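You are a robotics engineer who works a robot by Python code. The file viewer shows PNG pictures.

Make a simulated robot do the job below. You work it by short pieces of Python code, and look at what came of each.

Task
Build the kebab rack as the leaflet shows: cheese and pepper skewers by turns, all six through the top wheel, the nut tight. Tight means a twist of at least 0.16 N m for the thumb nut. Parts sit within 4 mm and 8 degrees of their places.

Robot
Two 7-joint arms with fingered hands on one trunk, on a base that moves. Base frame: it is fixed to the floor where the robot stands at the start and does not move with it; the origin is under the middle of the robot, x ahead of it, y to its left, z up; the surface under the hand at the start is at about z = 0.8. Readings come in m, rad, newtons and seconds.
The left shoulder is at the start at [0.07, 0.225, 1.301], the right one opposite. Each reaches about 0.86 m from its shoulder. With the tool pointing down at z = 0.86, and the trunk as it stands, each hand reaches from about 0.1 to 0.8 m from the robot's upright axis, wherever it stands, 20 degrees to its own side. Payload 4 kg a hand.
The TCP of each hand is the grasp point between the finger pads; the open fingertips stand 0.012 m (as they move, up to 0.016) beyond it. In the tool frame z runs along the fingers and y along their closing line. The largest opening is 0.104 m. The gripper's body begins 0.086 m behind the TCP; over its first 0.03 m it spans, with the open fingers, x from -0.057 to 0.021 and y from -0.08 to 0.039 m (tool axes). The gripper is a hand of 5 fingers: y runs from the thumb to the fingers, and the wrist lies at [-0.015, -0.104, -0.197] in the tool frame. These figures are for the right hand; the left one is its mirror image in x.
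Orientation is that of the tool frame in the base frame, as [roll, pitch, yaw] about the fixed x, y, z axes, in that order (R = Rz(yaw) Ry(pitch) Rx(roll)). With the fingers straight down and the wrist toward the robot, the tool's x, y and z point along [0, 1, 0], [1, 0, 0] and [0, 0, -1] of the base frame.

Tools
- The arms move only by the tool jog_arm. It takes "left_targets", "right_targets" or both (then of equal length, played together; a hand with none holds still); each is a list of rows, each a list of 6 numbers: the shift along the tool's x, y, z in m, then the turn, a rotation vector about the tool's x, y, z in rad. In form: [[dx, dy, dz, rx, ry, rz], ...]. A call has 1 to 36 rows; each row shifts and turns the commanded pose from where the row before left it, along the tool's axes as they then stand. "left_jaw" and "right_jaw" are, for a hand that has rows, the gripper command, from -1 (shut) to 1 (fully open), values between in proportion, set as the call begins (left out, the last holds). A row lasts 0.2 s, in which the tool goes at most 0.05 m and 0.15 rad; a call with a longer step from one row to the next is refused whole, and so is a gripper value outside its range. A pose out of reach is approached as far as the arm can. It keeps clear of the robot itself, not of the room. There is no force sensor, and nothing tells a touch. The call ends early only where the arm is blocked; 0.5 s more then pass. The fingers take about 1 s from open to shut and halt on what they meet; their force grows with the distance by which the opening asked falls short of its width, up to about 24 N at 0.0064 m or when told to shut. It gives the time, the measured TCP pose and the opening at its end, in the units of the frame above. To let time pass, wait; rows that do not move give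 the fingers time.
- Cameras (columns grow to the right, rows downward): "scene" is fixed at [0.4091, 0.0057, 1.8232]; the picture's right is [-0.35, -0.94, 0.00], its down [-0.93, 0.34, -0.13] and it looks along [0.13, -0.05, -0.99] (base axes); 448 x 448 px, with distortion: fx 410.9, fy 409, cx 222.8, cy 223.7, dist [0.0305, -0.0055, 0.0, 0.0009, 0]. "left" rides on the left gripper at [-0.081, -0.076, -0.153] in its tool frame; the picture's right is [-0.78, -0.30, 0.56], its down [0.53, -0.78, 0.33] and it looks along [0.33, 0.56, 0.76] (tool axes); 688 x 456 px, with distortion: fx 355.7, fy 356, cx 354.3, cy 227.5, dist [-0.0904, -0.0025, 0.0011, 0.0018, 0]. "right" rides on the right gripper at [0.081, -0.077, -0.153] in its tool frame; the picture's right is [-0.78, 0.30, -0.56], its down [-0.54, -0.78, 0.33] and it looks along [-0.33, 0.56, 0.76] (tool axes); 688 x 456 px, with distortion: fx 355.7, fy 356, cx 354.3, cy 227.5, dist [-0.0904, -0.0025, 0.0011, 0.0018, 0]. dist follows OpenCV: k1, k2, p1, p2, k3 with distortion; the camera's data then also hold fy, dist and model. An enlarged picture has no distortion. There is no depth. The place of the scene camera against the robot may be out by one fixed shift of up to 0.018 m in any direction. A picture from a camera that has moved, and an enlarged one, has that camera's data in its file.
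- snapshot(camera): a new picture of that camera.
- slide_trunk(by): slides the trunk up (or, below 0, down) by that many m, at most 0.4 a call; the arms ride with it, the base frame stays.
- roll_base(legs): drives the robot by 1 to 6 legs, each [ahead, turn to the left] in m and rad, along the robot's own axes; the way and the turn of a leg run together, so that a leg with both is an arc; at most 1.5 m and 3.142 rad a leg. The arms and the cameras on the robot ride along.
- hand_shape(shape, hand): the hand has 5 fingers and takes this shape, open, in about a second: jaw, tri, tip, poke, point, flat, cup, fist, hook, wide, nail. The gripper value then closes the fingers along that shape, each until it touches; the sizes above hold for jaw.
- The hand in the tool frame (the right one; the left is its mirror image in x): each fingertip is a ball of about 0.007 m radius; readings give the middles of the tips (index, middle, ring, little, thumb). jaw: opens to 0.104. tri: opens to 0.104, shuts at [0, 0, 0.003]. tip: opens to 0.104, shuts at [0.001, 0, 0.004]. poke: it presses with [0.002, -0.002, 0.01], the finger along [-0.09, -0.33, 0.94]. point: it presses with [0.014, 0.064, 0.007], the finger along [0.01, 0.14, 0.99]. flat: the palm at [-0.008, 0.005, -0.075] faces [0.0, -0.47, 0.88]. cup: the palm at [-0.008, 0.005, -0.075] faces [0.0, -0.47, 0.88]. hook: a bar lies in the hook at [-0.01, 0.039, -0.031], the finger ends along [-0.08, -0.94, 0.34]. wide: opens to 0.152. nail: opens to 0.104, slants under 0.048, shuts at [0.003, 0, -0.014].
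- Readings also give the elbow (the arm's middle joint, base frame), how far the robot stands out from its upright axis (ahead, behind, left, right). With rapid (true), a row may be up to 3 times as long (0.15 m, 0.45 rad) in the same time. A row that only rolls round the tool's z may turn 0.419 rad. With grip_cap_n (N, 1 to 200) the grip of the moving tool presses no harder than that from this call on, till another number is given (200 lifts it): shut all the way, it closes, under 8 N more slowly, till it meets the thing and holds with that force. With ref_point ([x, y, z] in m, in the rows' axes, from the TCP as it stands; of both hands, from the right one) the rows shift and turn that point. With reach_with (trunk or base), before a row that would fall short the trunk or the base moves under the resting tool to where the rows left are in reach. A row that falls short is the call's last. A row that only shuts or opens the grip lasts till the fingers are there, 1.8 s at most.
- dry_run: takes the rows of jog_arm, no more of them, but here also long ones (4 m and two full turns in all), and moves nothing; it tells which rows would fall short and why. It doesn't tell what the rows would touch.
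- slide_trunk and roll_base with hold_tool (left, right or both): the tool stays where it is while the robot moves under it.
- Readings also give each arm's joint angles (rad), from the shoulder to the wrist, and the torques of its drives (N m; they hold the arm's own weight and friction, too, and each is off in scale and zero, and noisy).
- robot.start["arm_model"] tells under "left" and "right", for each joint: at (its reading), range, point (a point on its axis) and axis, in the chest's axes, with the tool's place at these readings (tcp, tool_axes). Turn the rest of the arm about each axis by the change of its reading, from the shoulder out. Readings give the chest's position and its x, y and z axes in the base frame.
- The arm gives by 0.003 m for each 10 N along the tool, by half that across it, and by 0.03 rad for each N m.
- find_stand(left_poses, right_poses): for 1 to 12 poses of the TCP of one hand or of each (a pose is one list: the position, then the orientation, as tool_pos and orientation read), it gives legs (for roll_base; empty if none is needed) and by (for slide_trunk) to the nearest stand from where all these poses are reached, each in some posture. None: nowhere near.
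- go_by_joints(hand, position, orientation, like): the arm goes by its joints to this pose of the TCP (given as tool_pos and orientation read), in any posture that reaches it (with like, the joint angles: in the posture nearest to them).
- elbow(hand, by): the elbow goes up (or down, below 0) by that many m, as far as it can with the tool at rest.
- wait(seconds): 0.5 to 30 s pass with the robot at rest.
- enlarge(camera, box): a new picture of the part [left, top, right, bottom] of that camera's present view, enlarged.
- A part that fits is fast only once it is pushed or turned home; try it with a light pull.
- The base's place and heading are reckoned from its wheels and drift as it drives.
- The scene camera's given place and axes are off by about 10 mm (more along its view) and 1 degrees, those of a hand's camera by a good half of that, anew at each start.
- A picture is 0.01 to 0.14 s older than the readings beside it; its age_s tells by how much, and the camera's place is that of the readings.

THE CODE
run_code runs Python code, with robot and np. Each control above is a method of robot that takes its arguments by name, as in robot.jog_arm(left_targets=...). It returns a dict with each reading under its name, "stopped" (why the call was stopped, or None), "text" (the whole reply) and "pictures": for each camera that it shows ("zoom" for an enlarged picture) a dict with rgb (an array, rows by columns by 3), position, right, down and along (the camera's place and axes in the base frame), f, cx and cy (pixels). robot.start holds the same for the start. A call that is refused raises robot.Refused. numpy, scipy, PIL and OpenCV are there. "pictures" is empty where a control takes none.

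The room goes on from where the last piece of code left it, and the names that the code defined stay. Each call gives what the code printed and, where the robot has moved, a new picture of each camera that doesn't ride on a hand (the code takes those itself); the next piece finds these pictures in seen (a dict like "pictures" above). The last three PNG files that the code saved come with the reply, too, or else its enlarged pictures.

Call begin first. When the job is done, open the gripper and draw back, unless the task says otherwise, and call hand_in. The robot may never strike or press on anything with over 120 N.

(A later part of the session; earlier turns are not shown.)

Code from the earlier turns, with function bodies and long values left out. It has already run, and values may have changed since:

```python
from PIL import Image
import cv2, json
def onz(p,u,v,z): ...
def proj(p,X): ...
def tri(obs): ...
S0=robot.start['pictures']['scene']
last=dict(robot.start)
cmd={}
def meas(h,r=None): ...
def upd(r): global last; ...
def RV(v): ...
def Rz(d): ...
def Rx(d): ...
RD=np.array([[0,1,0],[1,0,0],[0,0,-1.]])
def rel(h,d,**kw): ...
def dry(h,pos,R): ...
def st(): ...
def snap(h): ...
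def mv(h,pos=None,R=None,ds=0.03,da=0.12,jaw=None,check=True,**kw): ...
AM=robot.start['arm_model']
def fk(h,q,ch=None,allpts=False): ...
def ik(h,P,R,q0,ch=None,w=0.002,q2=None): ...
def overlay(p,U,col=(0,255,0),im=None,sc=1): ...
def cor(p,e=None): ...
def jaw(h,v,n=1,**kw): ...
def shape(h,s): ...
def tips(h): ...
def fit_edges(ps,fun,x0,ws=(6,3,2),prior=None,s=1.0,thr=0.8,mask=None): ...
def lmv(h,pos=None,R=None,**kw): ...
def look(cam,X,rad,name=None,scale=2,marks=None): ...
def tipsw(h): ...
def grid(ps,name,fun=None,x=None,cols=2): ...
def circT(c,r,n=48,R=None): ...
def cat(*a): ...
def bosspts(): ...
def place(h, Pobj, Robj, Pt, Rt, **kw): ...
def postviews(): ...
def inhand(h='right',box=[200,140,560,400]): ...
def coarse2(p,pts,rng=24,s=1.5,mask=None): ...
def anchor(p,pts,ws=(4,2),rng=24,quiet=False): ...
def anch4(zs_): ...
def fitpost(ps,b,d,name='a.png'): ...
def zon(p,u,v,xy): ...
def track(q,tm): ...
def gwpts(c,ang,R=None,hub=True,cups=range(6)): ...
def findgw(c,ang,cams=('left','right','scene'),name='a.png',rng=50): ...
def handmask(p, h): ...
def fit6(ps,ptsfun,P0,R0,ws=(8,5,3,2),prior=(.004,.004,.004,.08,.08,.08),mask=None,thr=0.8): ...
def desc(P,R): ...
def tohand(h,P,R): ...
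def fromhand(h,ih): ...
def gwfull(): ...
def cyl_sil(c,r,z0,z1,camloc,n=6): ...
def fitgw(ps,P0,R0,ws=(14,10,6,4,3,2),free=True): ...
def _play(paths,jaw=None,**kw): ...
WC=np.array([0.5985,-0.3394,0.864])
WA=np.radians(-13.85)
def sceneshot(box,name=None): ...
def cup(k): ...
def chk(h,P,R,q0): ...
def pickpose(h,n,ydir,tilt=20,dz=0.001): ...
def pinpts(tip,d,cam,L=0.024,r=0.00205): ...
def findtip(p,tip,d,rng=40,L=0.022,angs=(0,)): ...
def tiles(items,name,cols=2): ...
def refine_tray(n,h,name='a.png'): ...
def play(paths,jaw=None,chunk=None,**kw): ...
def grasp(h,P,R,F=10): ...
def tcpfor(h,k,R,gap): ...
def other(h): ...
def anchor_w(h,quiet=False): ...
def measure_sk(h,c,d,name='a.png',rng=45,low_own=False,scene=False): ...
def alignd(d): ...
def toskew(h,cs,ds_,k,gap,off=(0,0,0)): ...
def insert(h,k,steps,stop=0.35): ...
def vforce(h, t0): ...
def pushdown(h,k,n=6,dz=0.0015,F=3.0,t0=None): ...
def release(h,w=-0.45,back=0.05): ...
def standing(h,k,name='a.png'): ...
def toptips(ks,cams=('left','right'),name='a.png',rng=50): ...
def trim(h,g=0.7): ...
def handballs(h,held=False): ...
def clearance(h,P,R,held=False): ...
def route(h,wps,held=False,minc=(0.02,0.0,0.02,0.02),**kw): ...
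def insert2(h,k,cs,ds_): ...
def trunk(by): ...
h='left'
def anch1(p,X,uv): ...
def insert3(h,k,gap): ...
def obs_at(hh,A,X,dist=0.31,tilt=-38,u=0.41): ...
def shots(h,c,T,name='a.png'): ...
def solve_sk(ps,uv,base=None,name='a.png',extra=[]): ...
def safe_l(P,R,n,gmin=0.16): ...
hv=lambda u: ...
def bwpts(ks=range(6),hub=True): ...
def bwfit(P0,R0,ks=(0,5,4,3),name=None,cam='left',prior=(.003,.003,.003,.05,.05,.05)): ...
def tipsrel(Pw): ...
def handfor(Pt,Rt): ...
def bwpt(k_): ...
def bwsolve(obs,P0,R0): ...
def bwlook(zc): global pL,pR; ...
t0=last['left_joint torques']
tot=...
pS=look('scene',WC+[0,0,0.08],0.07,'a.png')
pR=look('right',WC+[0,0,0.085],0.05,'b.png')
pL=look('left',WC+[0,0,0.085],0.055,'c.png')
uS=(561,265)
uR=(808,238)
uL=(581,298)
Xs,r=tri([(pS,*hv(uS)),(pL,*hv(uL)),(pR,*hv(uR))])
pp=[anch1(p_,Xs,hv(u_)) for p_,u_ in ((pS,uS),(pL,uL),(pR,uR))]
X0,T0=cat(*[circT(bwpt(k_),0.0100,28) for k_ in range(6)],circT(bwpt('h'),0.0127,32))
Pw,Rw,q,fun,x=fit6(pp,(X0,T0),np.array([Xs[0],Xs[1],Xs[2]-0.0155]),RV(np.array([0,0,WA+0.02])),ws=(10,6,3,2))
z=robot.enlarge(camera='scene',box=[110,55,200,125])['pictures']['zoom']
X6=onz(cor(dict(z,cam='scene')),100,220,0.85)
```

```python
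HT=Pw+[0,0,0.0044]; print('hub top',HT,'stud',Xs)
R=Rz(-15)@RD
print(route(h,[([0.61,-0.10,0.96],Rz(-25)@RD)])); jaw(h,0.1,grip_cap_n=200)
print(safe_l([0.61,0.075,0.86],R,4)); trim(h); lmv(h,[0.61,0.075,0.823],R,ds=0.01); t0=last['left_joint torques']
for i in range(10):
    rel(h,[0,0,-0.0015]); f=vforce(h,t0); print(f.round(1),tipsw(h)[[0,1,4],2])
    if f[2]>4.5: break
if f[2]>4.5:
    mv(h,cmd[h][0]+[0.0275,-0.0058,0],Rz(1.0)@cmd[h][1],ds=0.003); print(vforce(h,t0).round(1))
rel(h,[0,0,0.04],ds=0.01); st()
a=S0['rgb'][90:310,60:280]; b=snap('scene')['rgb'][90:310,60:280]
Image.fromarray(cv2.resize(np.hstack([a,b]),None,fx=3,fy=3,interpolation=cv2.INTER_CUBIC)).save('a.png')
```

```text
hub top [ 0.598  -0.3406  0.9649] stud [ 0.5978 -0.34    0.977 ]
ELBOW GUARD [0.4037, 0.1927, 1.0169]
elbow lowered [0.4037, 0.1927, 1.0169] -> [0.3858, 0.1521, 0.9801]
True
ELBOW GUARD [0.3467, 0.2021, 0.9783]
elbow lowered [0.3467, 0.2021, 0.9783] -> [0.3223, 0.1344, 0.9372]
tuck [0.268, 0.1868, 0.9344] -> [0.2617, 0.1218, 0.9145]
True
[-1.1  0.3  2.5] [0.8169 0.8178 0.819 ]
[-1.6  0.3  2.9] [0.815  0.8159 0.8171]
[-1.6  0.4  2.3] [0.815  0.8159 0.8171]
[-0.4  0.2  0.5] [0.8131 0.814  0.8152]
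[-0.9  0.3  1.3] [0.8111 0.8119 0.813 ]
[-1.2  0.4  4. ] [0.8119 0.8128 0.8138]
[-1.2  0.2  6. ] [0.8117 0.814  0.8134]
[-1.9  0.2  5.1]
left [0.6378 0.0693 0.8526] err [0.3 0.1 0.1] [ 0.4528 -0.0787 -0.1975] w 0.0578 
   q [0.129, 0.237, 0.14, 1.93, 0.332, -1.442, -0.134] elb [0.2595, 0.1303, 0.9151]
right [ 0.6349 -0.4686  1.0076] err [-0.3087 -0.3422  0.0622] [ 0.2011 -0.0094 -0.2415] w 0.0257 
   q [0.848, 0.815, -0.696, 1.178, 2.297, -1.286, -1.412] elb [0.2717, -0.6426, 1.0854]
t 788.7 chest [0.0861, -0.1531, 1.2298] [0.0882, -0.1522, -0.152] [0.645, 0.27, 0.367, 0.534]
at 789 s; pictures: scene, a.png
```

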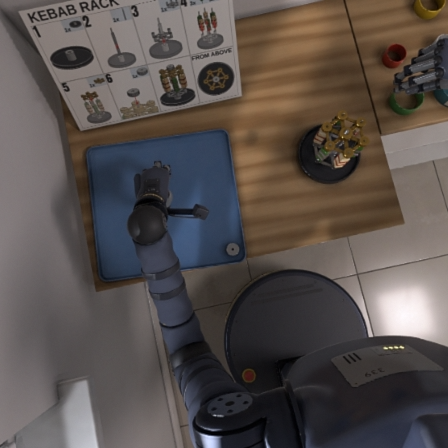

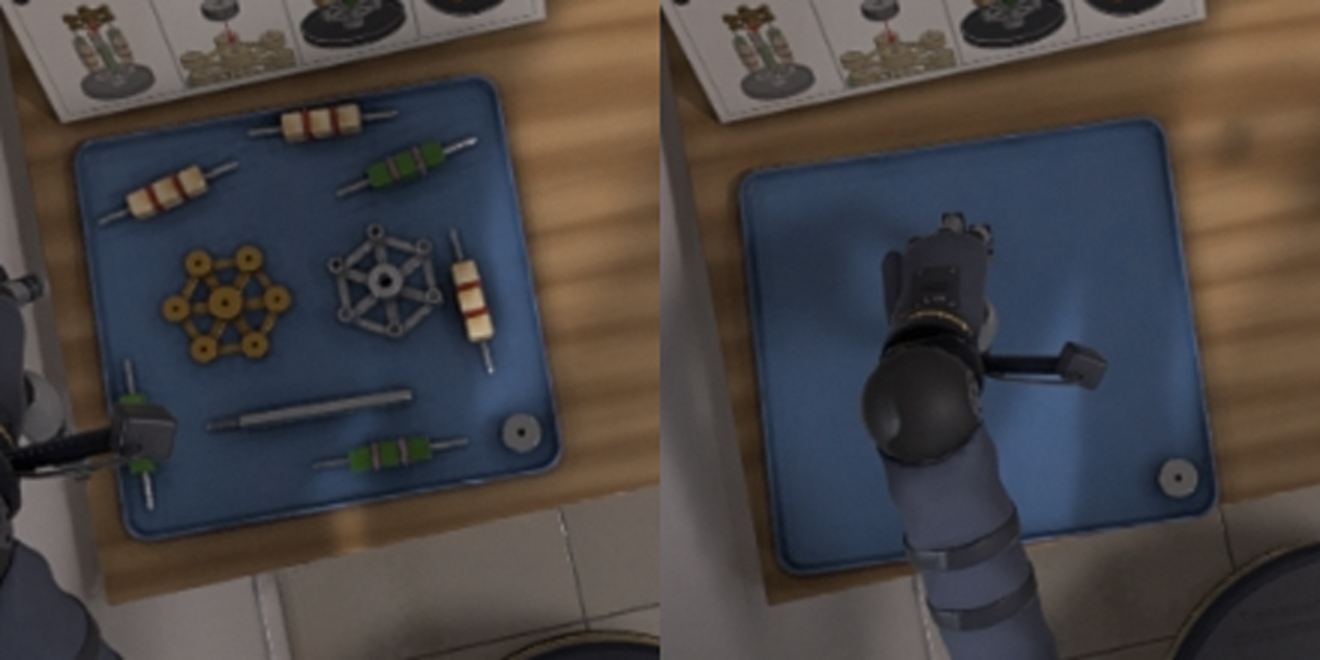

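```python
pS0=cor(dict(S0,cam='scene'))
c0=[(80,148),(493,80),(558,462),(131,533)]; c1=[(744-660,176),(1157-660,124),(1211-660,508),(786-660,570)]
W0=np.array([onz(pS0,60+u/3,90+v/3,0.8145) for u,v in c0]); W1=np.array([onz(pS0,60+u/3,90+v/3,0.8145) for u,v in c1]); print(W0,W1,W0.mean(0),W1.mean(0),(W0-W1)*1000)
for W_ in (W0,W1): d=(W_[0]+W_[1]-W_[2]-W_[3]); print(np.degrees(np.arctan2(d[1],d[0])))
shape(h,'poke'); print(tips(h)*1000,last['left_width'])
```

```text
[[ 0.841   0.2157  0.8145]
 [ 0.778  -0.1295  0.8145]
 [ 0.456  -0.069   0.8145]
 [ 0.5195  0.2746  0.8145]] [[ 0.8167  0.22    0.8145]
 [ 0.7407 -0.1196  0.8145]
 [ 0.4229 -0.0507  0.8145]
 [ 0.4925  0.2875  0.8145]] [0.6486 0.073  0.8145] [0.6182 0.0843 0.8145] [[ 24.2471  -4.253    0.    ]
 [ 37.2795  -9.9175   0.    ]
 [ 33.0688 -18.2424   0.    ]
 [ 26.9074 -12.8218   0.    ]]
-10.51690787477525
-11.991803601861184
[[ -2.    4.9   4.3]
 [  8.7  -3.7 -45.3]
 [ 25.5  -5.5 -51.3]
 [ 38.9  -8.5 -54.4]
 [-10.3  -0.4 -38.3]] 0.0
at 790 s; pictures: scene
```

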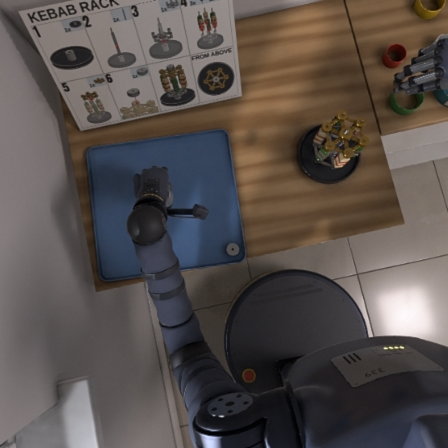

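```python
R=Rz(-15)@RD@Rx(-22); ti=tips(h)[0]; dirp=np.array([np.cos(np.radians(-20)),np.sin(np.radians(-20)),0])
tp=np.array([0.769,0.014,0.8132])-dirp*0.022
print(lmv(h,tp-R@ti+[0,0,0.04],R)); trim(h); lmv(h,tp-R@ti+[0,0,0.006],R,ds=0.01); trim(h); lmv(h,tp-R@ti+[0,0,0.003],R); t0=last['left_joint torques']; lmv(h,tp-R@ti,R); print(vforce(h,t0).round(1),tipsw(h)[0])
a=look('left',tp,0.05); t0=last['left_joint torques']
for d_ in (0.012,0.008,0.010):
    rel(h,dirp*d_,ds=0.003); f=vforce(h,t0); print(f.round(1),tipsw(h)[0])
    if np.linalg.norm(f)>10: break
grid([a,look('left',tp+dirp*0.03,0.05)],'b.png')
a=S0['rgb'][90:310,60:280]; b=snap('scene')['rgb'][90:310,60:280]
Image.fromarray(cv2.resize(np.hstack([a,b]),None,fx=3,fy=3,interpolation=cv2.INTER_CUBIC)).save('a.png')
```

```text
True
[ 1.1 -0.2 -0.6] [0.7451 0.0224 0.8121]
[ 0.5  0.2 -0.5] [0.7575 0.0181 0.8131]
[-2.8  0.9  1.3] [0.7647 0.0151 0.8119]
[-1.2  0.5 -0.4] [0.7703 0.0113 0.8116]
at 797 s; pictures: scene, b.png, a.png
```

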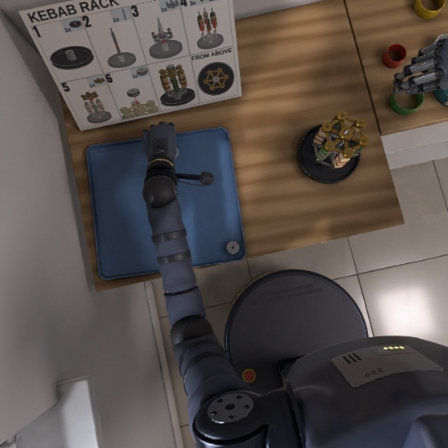

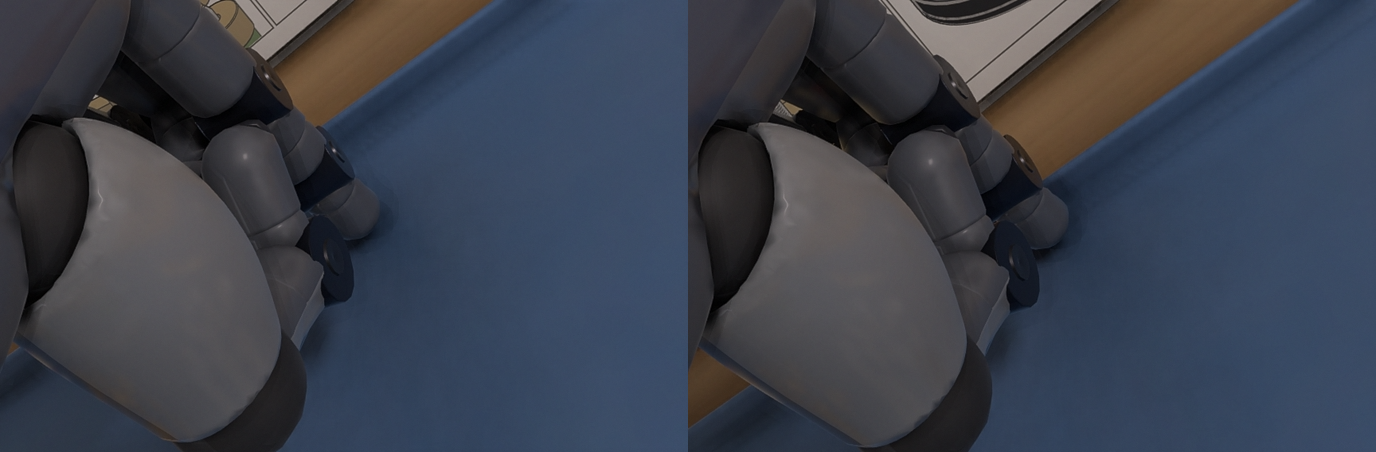

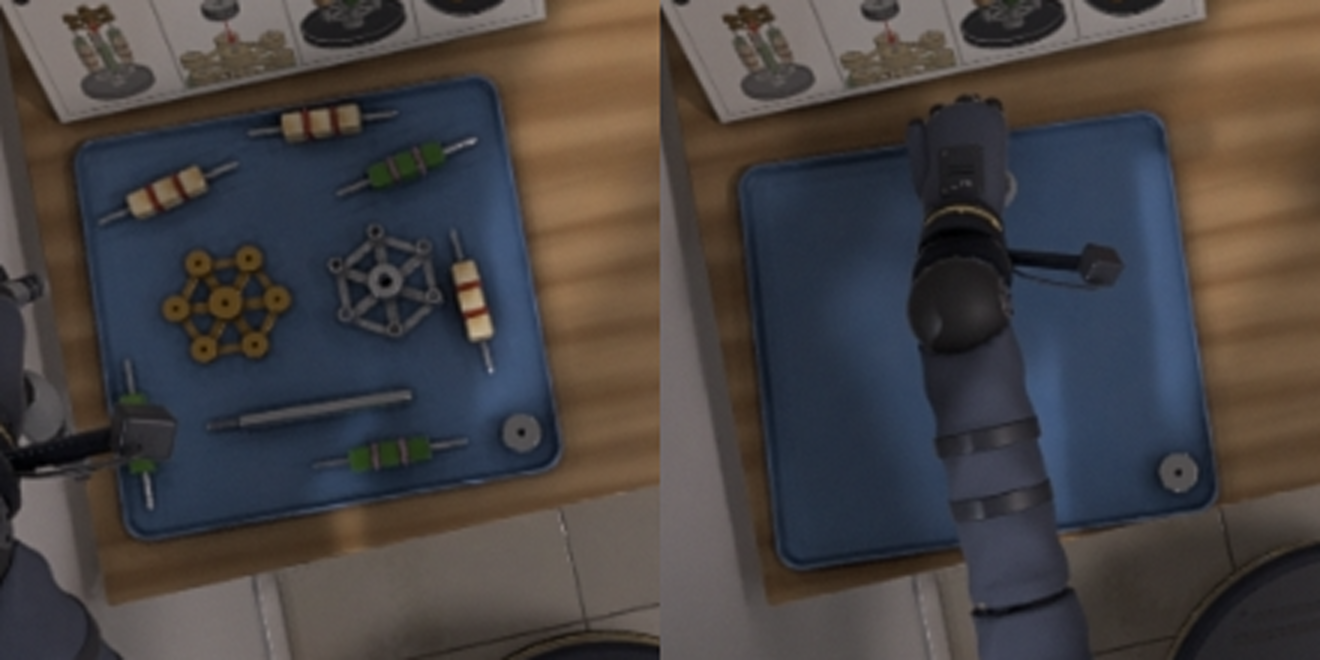

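```python
rel(h,dirp*0.014+[0,0,0.0005],ds=0.003); print(vforce(h,t0).round(1)); rel(h,dirp*0.013,ds=0.003); print(vforce(h,t0).round(1),tipsw(h)[0])
rel(h,-dirp*0.008,ds=0.004); lmv(h,cmd[h][0]+[-0.01,0,0.05],ds=0.012)
print(lmv(h,[0.70,0.06,0.90],Rz(-10)@RD@Rx(-20))); shape(h,'tri'); st()
a=S0['rgb'][90:310,60:280]; b=snap('scene')['rgb'][90:310,60:280]
Image.fromarray(cv2.resize(np.hstack([a,b]),None,fx=3,fy=3,interpolation=cv2.INTER_CUBIC)).save('a.png')
pS=look('scene',[0.485,-0.05,0.82],0.05,'b.png')
```

```text
[-1.5  0.9 -0.5]
[-3.6  1.1  1. ] [0.7965 0.0038 0.8131]
True
left [0.7    0.0588 0.901 ] err [ 0.  -1.2  1. ] [ 0.5724  0.2753 -0.0707] w 0.0947 
   q [0.133, 0.269, 0.103, 1.93, 0.309, -1.089, -0.03] elb [0.2658, 0.1402, 0.9168]
right [ 0.6349 -0.4685  1.0075] err [-0.3087 -0.2422 -0.0378] [ 0.2552 -0.0282 -0.1842] w 0.0257 
   q [0.848, 0.815, -0.696, 1.178, 2.297, -1.286, -1.412] elb [0.2717, -0.6426, 1.0854]
t 806.0 chest [0.086, -0.153, 1.2297] [0.0882, -0.1522, -0.152] [0.645, 0.27, 0.373, 0.534]
at 807 s; pictures: scene, a.png, b.png
```

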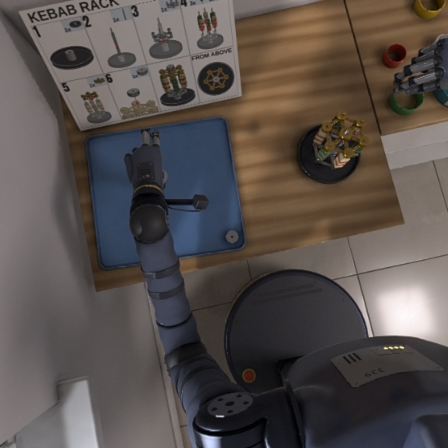

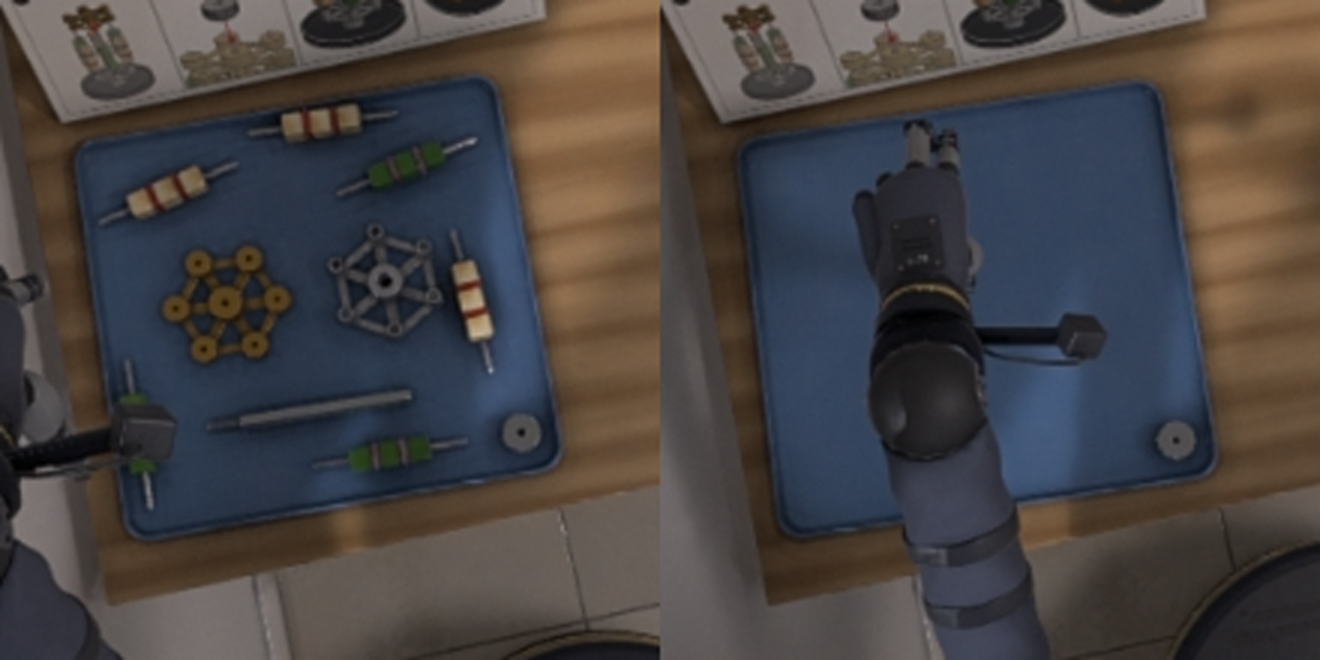

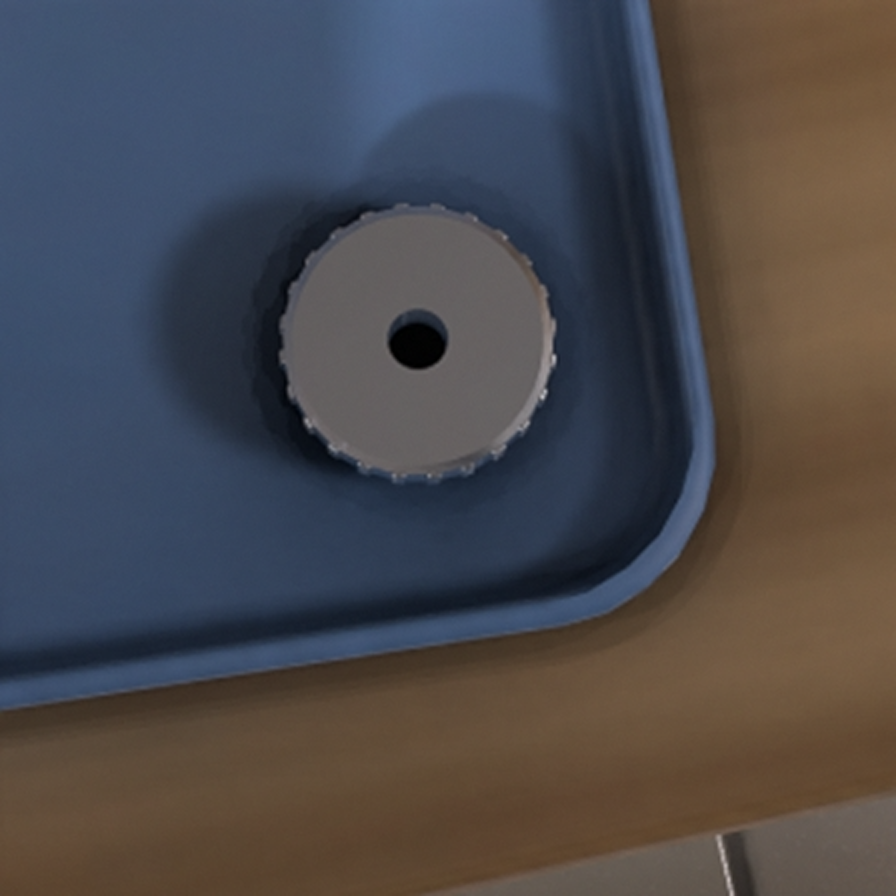

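```python
NC=onz(pS,418/2,339/2,0.8214); print(NC)
print(safe_l([0.73,0.14,0.93],Rz(-15)@RD@Rx(-15),2)); 
for hh in ('right','left'):
    q=np.array(last[hh+'_joint angles']); 
    if hh=='right': q=np.array([0.85,0.6,-0.7,1.6,0.3,-1.5,0.0])
    else: q=np.array([0.944,0.054,-0.939,1.672,0.553,-1.485,0.478])
    qm=q.copy()
    for rng_ in ((range(30,181,30),range(0,-151,-30)) if hh=='right' else (range(-30,121,30),range(-60,-211,-30))):
        q=qm.copy()
        for yw in rng_:
            q,e=ik(hh,np.array([Xs[0],Xs[1],0.985]),Rz(yw)@RD,q,q2=0.6 if hh=='right' else 0.2); print(hh,yw,q.round(2),round(e,4),fk(hh,q,None,True)[2][3].round(2))
print(AM['right']['range'],last['right_joint angles'])
```

```text
[ 0.4841 -0.0433  0.8214]
tuck [0.2856, 0.1774, 0.9364] -> [0.2915, 0.1261, 0.9245]
True
right 30 [ 0.81  0.6  -0.73  1.93  0.9  -1.42  0.24] 0.0 [ 0.31 -0.59  1.05]
right 60 [ 0.87  0.6  -0.73  1.74  1.28 -1.4  -0.38] 0.0 [ 0.32 -0.59  1.06]
right 90 [ 1.1   0.6  -0.99  1.49  1.69 -1.45 -0.96] 0.0 [ 0.35 -0.59  1.11]
right 120 [ 1.47  0.53 -1.56  1.25  2.15 -1.48 -1.56] 0.003 [ 0.39 -0.58  1.2 ]
right 150 [ 1.49  0.38 -1.57  1.1   2.1  -1.78 -2.  ] 0.0098 [ 0.41 -0.54  1.2 ]
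right 180 [ 1.49  0.28 -1.58  1.07  1.93 -1.99 -2.42] 0.0146 [ 0.43 -0.51  1.21]
right 0 [ 0.93  0.6  -0.95  2.01  0.62 -1.58  0.9 ] 0.0 [ 0.32 -0.59  1.07]
right -30 [ 1.41  0.57 -1.54  1.96  0.79 -1.68  1.72] 0.0011 [ 0.38 -0.59  1.19]
right -60 [ 1.45  0.43 -1.57  1.8   0.93 -1.94  2.18] 0.0064 [ 0.41 -0.55  1.19]
right -90 [ 1.57  0.31 -1.71  1.59  1.27 -1.99  2.65] 0.0113 [ 0.43 -0.52  1.23]
right -120 [ 1.62  0.23 -1.8   1.32  1.6  -1.99  2.98] 0.0166 [ 0.43 -0.49  1.24]
right -150 [ 1.91 -0.02 -2.55  1.01  2.49 -1.7   2.98] 0.0383 [ 0.44 -0.42  1.33]
left -30 [ 1.43  0.14 -1.56  1.63  0.83 -1.3   1.19] 0.002 [0.51 0.04 1.18]
left 0 [ 1.44  0.01 -1.57  1.54  0.79 -1.62  1.67] 0.0072 [ 0.51 -0.01  1.19]
left 30 [ 1.44 -0.14 -1.57  1.34  0.88 -1.87  2.06] 0.0134 [ 0.5  -0.05  1.19]
left 60 [ 1.49 -0.26 -1.62  1.07  1.12 -1.99  2.45] 0.0214 [ 0.48 -0.09  1.21]
left 90 [ 1.57 -0.35 -1.76  0.81  1.51 -1.99  2.84] 0.0332 [ 0.47 -0.12  1.23]
left 120 [ 1.59 -0.38 -1.89  0.5   1.87 -1.99  2.98] 0.0639 [ 0.46 -0.12  1.23]
left -60 [ 1.23  0.2  -1.29  1.58  0.98 -1.17  0.43] 0.0001 [0.5  0.06 1.13]
left -90 [ 1.34  0.2  -1.38  1.38  1.51 -1.04 -0.32] 0.0001 [0.51 0.06 1.16]
left -120 [ 1.47  0.1  -1.56  1.09  2.04 -1.16 -1.08] 0.0047 [0.51 0.02 1.2 ]
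left -150 [ 1.48 -0.07 -1.57  0.8   2.15 -1.51 -1.63] 0.0163 [ 0.5  -0.03  1.2 ]
left -180 [ 1.49 -0.22 -1.57  0.61  2.05 -1.8  -2.11] 0.0334 [ 0.49 -0.08  1.21]
left -210 [ 1.5  -0.31 -1.6   0.57  1.87 -1.99 -2.58] 0.0449 [ 0.47 -0.11  1.21]
[[-1.15192, 2.96706], [-0.40143, 2.56563], [-2.56563, 2.56563], [0.03491, 2.51327], [-2.86234, 2.86234], [-2.00713, 2.00713], [-3.00197, 3.00197]] [0.848, 0.815, -0.696, 1.178, 2.297, -1.286, -1.412]
at 812 s; pictures: scene
```

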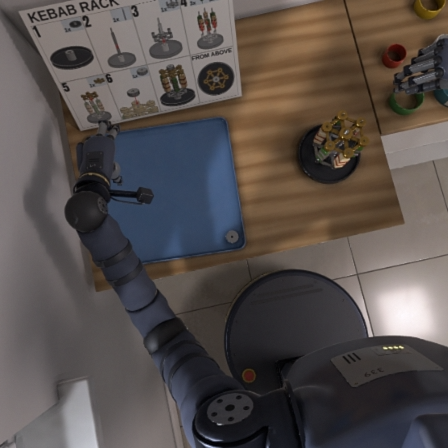

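```python
h='right'; R=Rz(26)@RD
jaw(h,-0.30,grip_cap_n=200); T_=tips(h); print(last['right_width'],T_[[0,1,4]].ravel()*1000)
nutT=np.array([(T_[0,0]+T_[1,0])/2*0.6,T_[4,1]+0.0250,0.0037]); P=np.array([NC[0],NC[1],0.8152])-R@nutT; print(nutT,P)
print(route(h,[([0.55,-0.48,1.03],Rz(55)@RD@Rx(-25)),([0.46,-0.38,1.02],Rz(35)@RD@Rx(-10)),([0.46,-0.16,0.94],R),(P+[0,0,0.05],R)])); trim(h)
lmv(h,P+[0,0,0.022],R,ds=0.01); trim(h); lmv(h,P+[0,0,0.022],R); st()
def nutpts(): return cat(circT(np.zeros(3),0.0140,40),circT(np.zeros(3),0.0033,14))
pR=look('right',NC,0.04); Image.fromarray(overlay(pR,proj(pR,np.vstack([nutpts()[0]+NC,tipsw(h)[[0,1,4]]])),sc=2)).save('a.png')
```

```text
0.0336 [  8.5  25.2   4.1  -9.2  25.9   4.3   0.4 -25.9   2.6]
[-0.0002 -0.0009  0.0037] [ 0.4849 -0.0427  0.8189]
True
left [0.7314 0.139  0.9308] err [ 1.4 -1.   0.8] [ 0.169  -0.0335 -0.2863] w 0.0958 
   q [0.323, 0.347, 0.295, 1.738, 0.562, -1.283, -0.326] elb [0.3195, 0.1593, 0.9443]
right [ 0.486  -0.0425  0.8405] err [ 1.149   0.2017 -0.4   ] [-0.0149  0.0305  0.1385] w 0.0334 
   q [0.744, 0.017, -1.449, 1.758, 0.222, -1.408, 0.977] elb [0.347, -0.4053, 0.9868]
t 823.6 chest [0.0854, -0.1529, 1.2305] [0.0882, -0.1522, -0.152] [0.668, 0.27, 0.465, 0.308]
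at 824 s; pictures: scene, a.png
```

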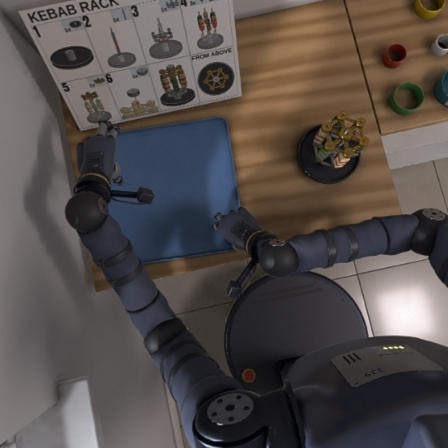

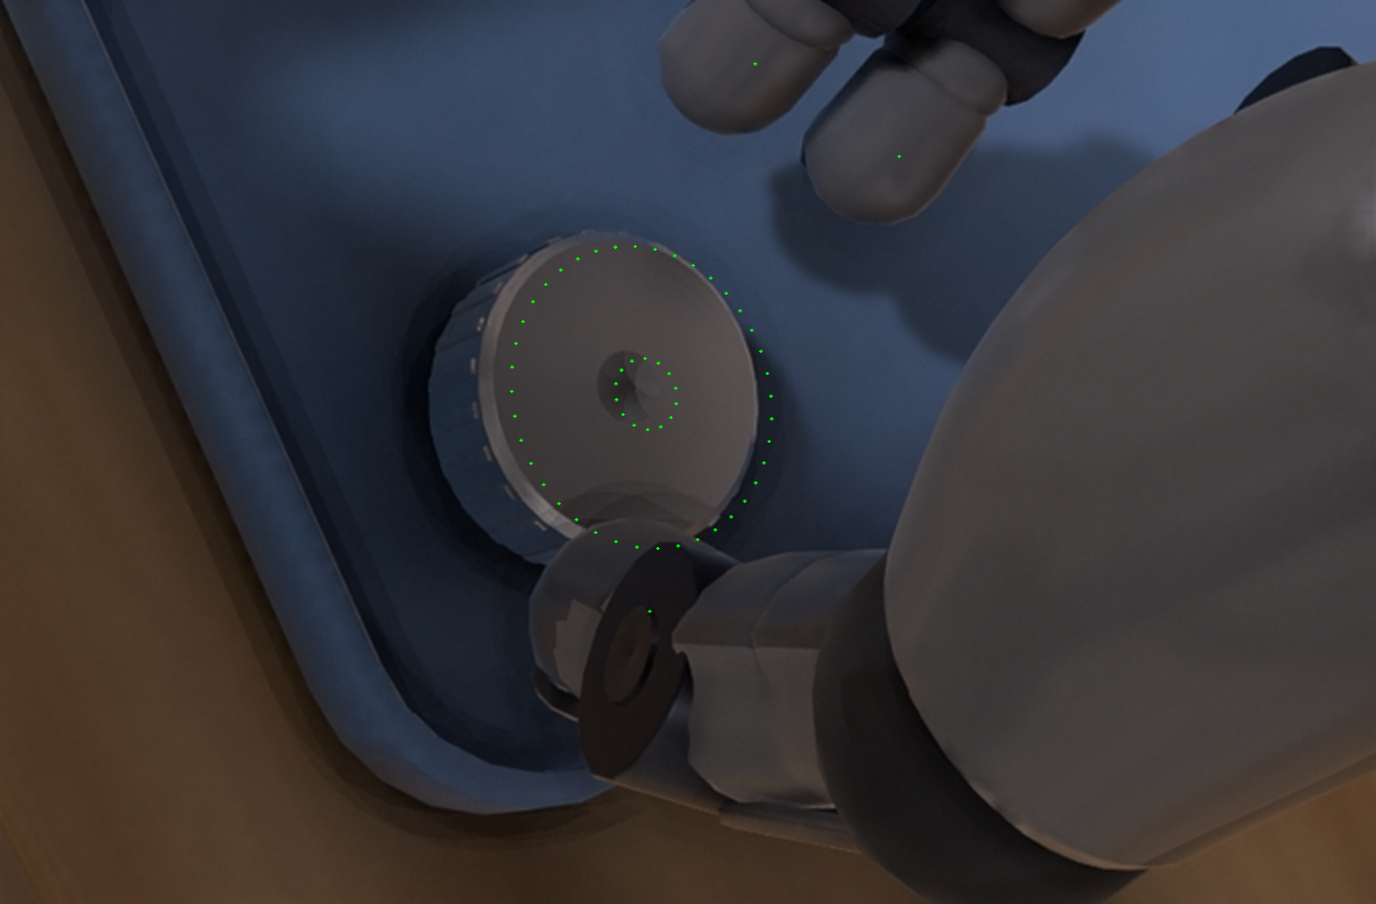

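```python
t0=last['right_joint torques']
for dz in (0.010,0.005,0.003,0.002,0.002):
    rel(h,[0,0,-dz],ds=0.002); f=vforce(h,t0); tw,rr=tipsrel(NC); print(f.round(1),tw[:,2],rr.round(1))
    if f[2]>3.5: break
box=[190,170,490,400]
a=inhand(h,box)
jaw(h,-1,grip_cap_n=10); print(last['right_width'],tips(h)[[0,1,4]].ravel()*1000); b=inhand(h,box)
rel(h,[0,0,0.005],ds=0.002); rel(h,[0,0,0.010],ds=0.004); print(last['right_width'],tips(h)[[0,1,4]].ravel()*1000); b2=inhand(h,box)
upd(robot.wait(seconds=3)); print(last['right_width'],tips(h)[[0,1,4]].ravel()*1000)
grid([a,b,b2,inhand(h,box)],'a.png')
```

```text
[ 0.2  0.2 -0.7] [0.8261 0.8259 0.8276] [26.6 27.4 25.9]
[ 0.1 -0.3 -0.2] [0.821  0.8208 0.8225] [28.1 28.9 24.4]
[ 0.  -0.4 -0.3] [0.819  0.8188 0.8205] [27.3 28.4 25. ]
[ 0.2 -0.4  0.1] [0.8157 0.8155 0.8172] [27.  28.8 25.1]
[-0.6 -0.5  0.7] [0.8144 0.8142 0.8159] [26.8 28.6 25.2]
0.0227 [  9.1  17.4   3.5  -8.8  17.2   3.8  -1.5 -21.5   3.4]
0.0205 [  9.   16.8   4.9  -9.6  16.4   4.2  -0.3 -20.3   2.6]
0.02 [  9.   16.8   4.9  -9.1  18.2   4.3  -1.8 -19.3   2.3]
at 836 s; pictures: scene, a.png
```

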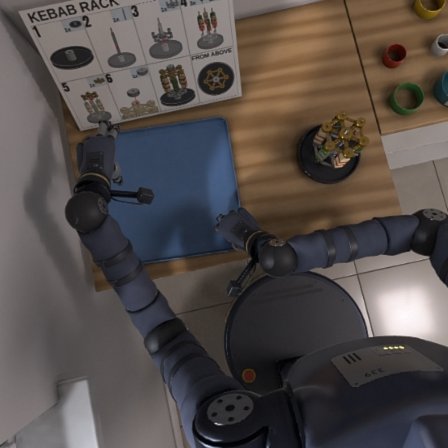

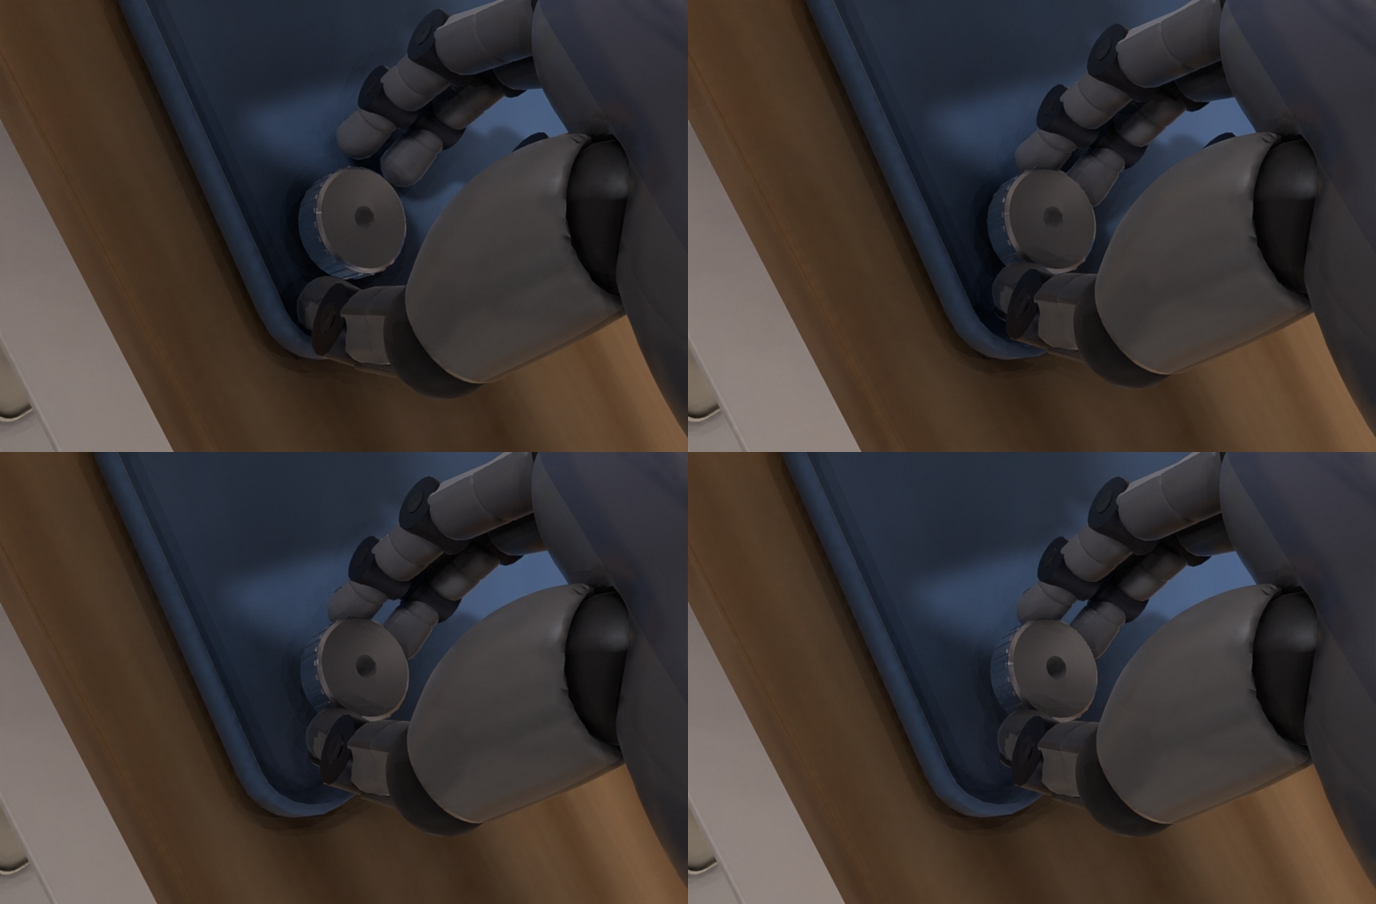

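```python
print(route(h,[([0.48,-0.06,0.90],R),([0.47,-0.20,0.95],R)]))
trunk(0.08); st()
Po,Ro,Cc,y=obs_at('left',95,np.array([Xs[0],Xs[1],0.965]),0.31,tilt=-42); print(Po,Cc,y,clearance('left',Po,Ro),dry('left',Po,Ro)[:60])
print(route(h,[([0.47,-0.34,1.05],Rz(50)@RD),([0.55,-0.44,1.05],Rz(90)@RD)])); st(); print(last['right_width'])
for yw in (120,150,165,180): print(yw,dry(h,np.array([Xs[0],Xs[1],0.99]),Rz(yw)@RD)[:150].replace('\n',' '))
```

```text
True
left [0.733  0.1392 1.01  ] err [ 0.4985 -0.1021 -0.0096] [ 0.0883  0.1071 -0.2862] w 0.0958 
   q [0.326, 0.339, 0.302, 1.738, 0.557, -1.29, -0.335] elb [0.3221, 0.1545, 1.023]
right [ 0.4707 -0.2009  1.028 ] err [ 0.4929 -0.2942 -1.0529] [ 0.0664 -0.0053  0.2531] w 0.0191 
   q [0.843, 0.449, -1.197, 2.292, 0.529, -1.59, 0.885] elb [0.3357, -0.5456, 1.1098]
t 842.3 chest [0.0864, -0.1516, 1.3075] [0.0882, -0.1522, -0.152] [0.669, 0.27, 0.465, 0.422]
[ 0.6658 -0.2116  1.0298] [ 0.5739 -0.0583  1.0923] -86.01761945516233 [0.0843 0.1779 0.2313 0.1889] every row is in reach
left fingertips at the last pose, as n
True
left [0.7313 0.1392 1.0109] err [-1.2015 -0.1021  0.8904] [ 0.169  -0.0335 -0.2863] w 0.0958 
   q [0.325, 0.339, 0.304, 1.738, 0.557, -1.285, -0.339] elb [0.3234, 0.1532, 1.0218]
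right [ 0.5476 -0.4399  1.051 ] err [-2.4  0.1  1. ] [ 0.0913 -0.0572  0.1486] w 0.0191 
   q [1.012, 0.883, -0.955, 1.602, 1.813, -1.454, -1.124] elb [0.2786, -0.6554, 1.202]
t 845.8 chest [0.0861, -0.1522, 1.3096] [0.0882, -0.1522, -0.152] [0.668, 0.27, 0.465, 0.549]
0.0191
120 every row is in reach right fingertips at the last pose, as now bent (base frame): [[0.58, -0.33, 0.986], [0.596, -0.321, 0.987], [0.62, -0.331, 1.057
150 every row is in reach right fingertips at the last pose, as now bent (base frame): [[0.578, -0.339, 0.986], [0.587, -0.323, 0.987], [0.613, -0.32, 1.0
165 every row is in reach right fingertips at the last pose, as now bent (base frame): [[0.578, -0.344, 0.986], [0.583, -0.327, 0.987], [0.607, -0.317, 1.
180 every row is in reach right fingertips at the last pose, as now bent (base frame): [[0.58, -0.349, 0.986], [0.58, -0.331, 0.987], [0.601, -0.315, 1.05
at 846 s; pictures: scene
```

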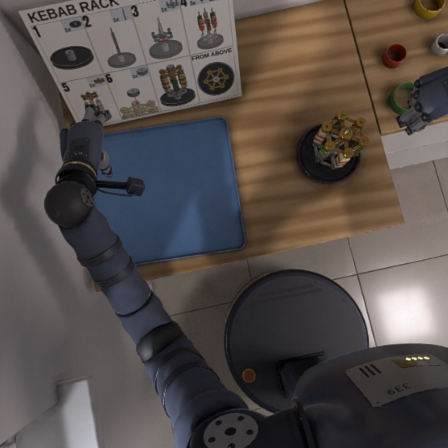

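```python
jaw('left',-0.6,grip_cap_n=200)
print(route('left',[([0.71,0.0,1.02],Rz(-45)@RD@Rx(-30)),(Po,Ro)]))
Rn=Rz(150)@RD
print(route(h,[([0.57,-0.40,1.05],Rz(120)@RD),([Xs[0],Xs[1],1.04],Rn)])); trim(h); lmv(h,[Xs[0],Xs[1],1.022],Rn,ds=0.008); trim(h); st()
pR=look('right',Xs+[0,0,0.02],0.04); pL=look('left',Xs+[0,0,0.02],0.035)
Image.fromarray(overlay(pR,proj(pR,[Xs]),sc=2)).save('a.png'); Image.fromarray(overlay(pL,proj(pL,[Xs]),sc=2)).save('b.png')
```

```text
True
True
left [ 0.664  -0.2109  1.0294] err [-1.7739  0.6658 -0.4226] [ 0.239   0.2455 -0.3733] w 0.0209 
   q [0.539, 0.223, -0.264, 1.363, 1.587, -1.225, -1.203] elb [0.3779, 0.1006, 1.0456]
right [ 0.5972 -0.3394  1.0219] err [-0.7323  0.3357  0.0171] [-0.1027 -0.1784  0.1372] w 0.0192 
   q [1.304, 0.314, -1.346, 1.0, 1.852, -1.866, -2.028] elb [0.4165, -0.5139, 1.2319]
t 860.0 chest [0.0853, -0.1527, 1.3107] [0.0882, -0.1522, -0.152] [0.7, 0.27, 0.358, 0.384]
at 860 s; pictures: scene, a.png, b.png
```

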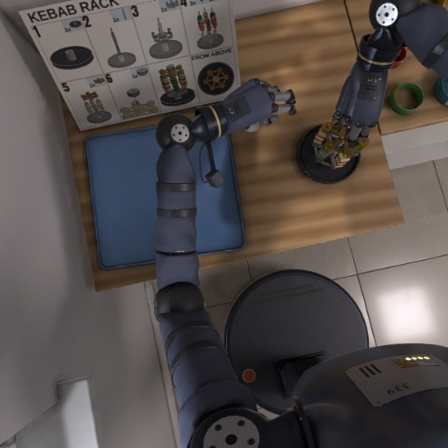

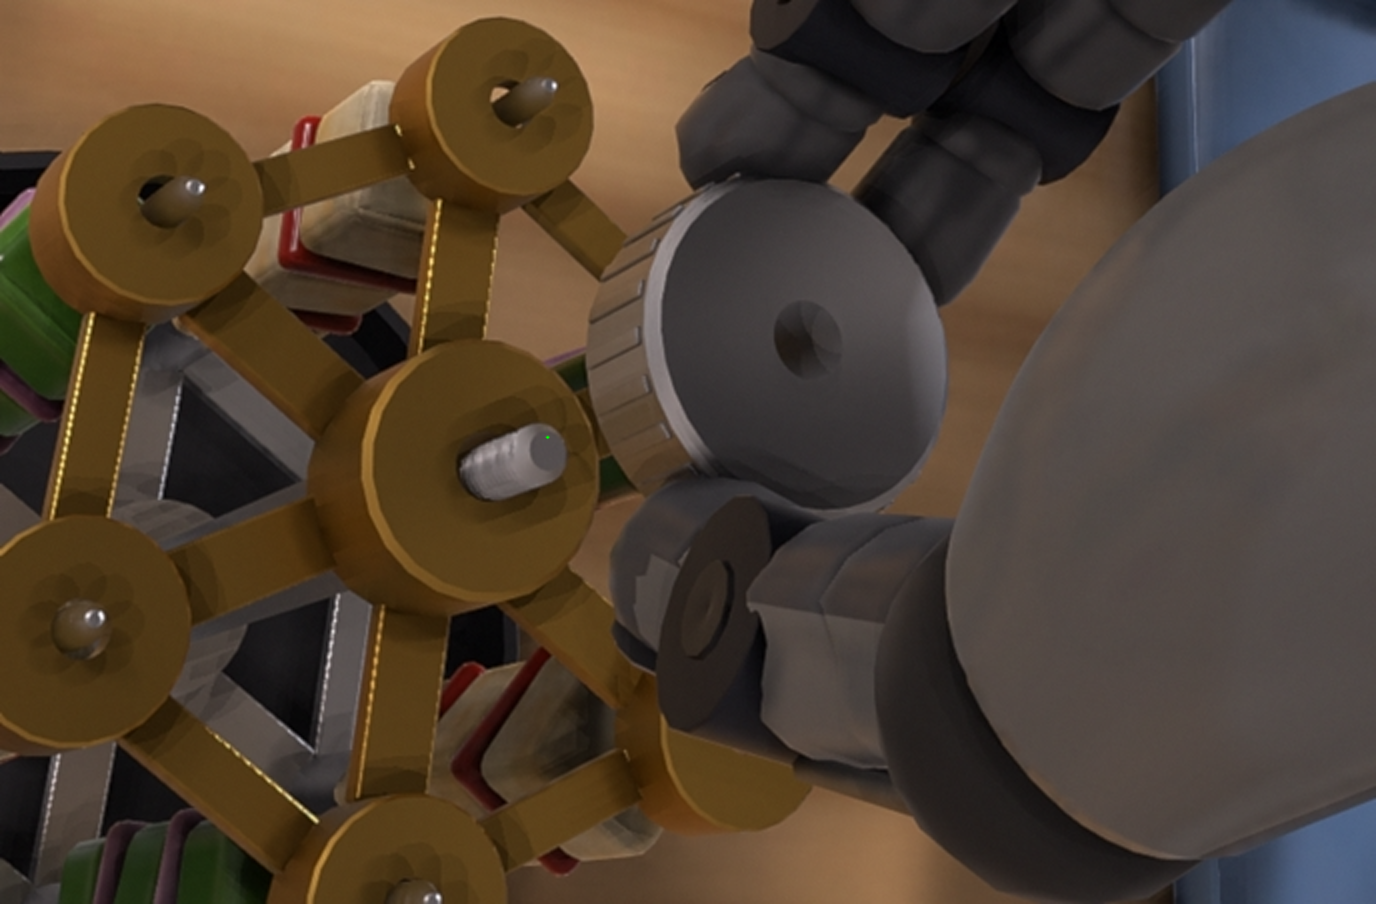

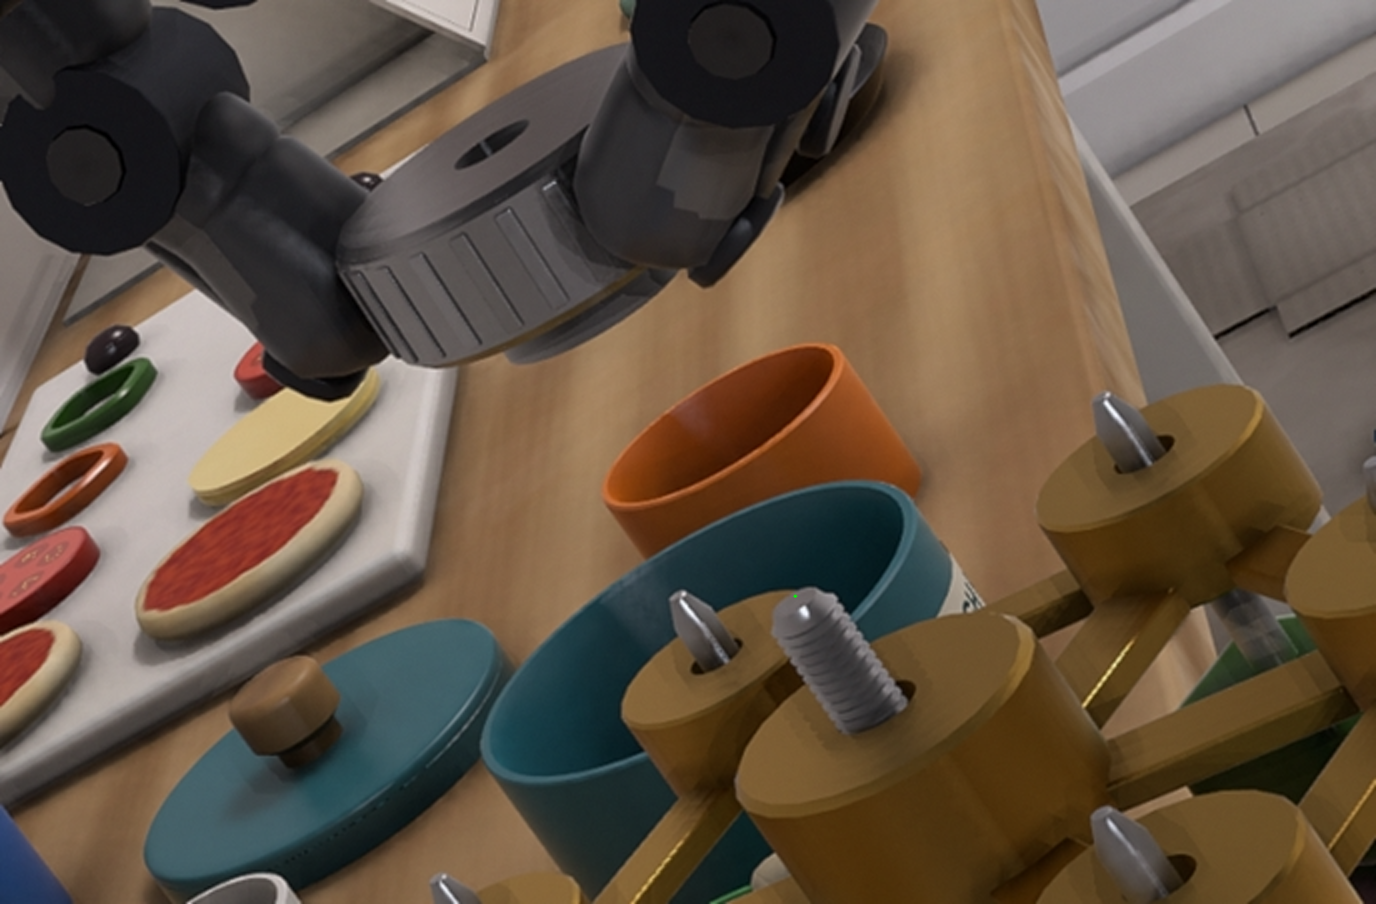

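```python
pRa=anch1(pR,Xs,hv((547,450))); pLa=anch1(pL,Xs,hv((796,603)))
Xn,r=tri([(pRa,*hv((808,340))),(pLa,*hv((492,144)))]); print((Xn-Xs)*1000,r)
def nutfit(ps,Xn,R0=np.eye(3),name='a.png',r0=0.0137):
    def fun(x,p):
        Rr=RV(np.array([x[3],x[4],0]))@R0; c_=Xn+x[:3]
        Xa,Ta=cat(circT(np.zeros(3),x[5],60),circT(np.zeros(3),0.0033,20))
        Xb,Tb=cyl_sil(np.zeros(3),0.0150,-0.0105,-0.002,Rr.T@(p['position']-c_),8)
        return np.vstack([Xa,Xb])@Rr.T+c_,np.vstack([Ta,Tb])@Rr.T
    x,q,_=fit_edges(ps,fun,[0,0,0,0,0,r0],ws=(7,4,2),prior=[.001]*3+[.08,.08,.0004],thr=0.5)
    Rr=RV(np.array([x[3],x[4],0]))@R0; print('nut-stud',((Xn+x[:3]-Xs)*1000).round(2),'tilt',np.degrees(Rr[:2,2]).round(2),'r',x[5],q); grid(ps,name,fun,x); return Xn+x[:3],Rr
Pn,Rnut=nutfit([pRa,pLa],Xn); print(Rn.T@(Pn-cmd[h][0])*1000)
```

```text
[-0.8894 -0.0127 47.1207] [np.float64(1.4085280177734157e-05), np.float64(1.408528017772583e-05)]
nut-stud [-0.97 -0.02 47.16] tilt [-1.84 -1.03] r 0.014017181549648889 (159, 0.2546627836747177, 0.9433962264150944)
[ 0.7718  0.81   -2.2355]
at 860 s; pictures: a.png
```

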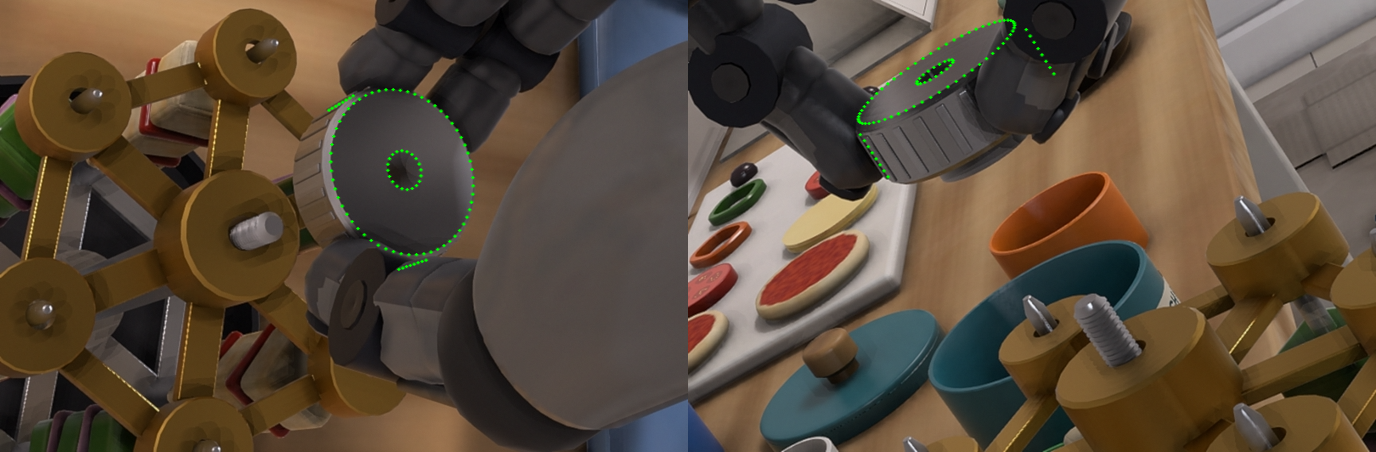

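```python
place(h,Pn,Rnut,[Xs[0],Xs[1],Xs[2]+0.0172+0.004],np.eye(3),ds=0.006,da=0.03)
pR=look('right',Xs+[0,0,0.008],0.035); pL=look('left',Xs+[0,0,0.005],0.025)
mk=[Xs,Xs+[0,0,0.0212]]
Image.fromarray(overlay(pR,proj(pR,mk),sc=2)).save('a.png'); Image.fromarray(overlay(pL,proj(pL,mk),sc=2)).save('b.png'); print(proj(pR,mk)*2,proj(pL,mk)*2)
```

```text
[[587.1816 414.0448]
 [722.2696 351.5031]] [[698.6233 445.5984]
 [498.8334 157.1156]]
at 861 s; pictures: scene, a.png, b.png
```

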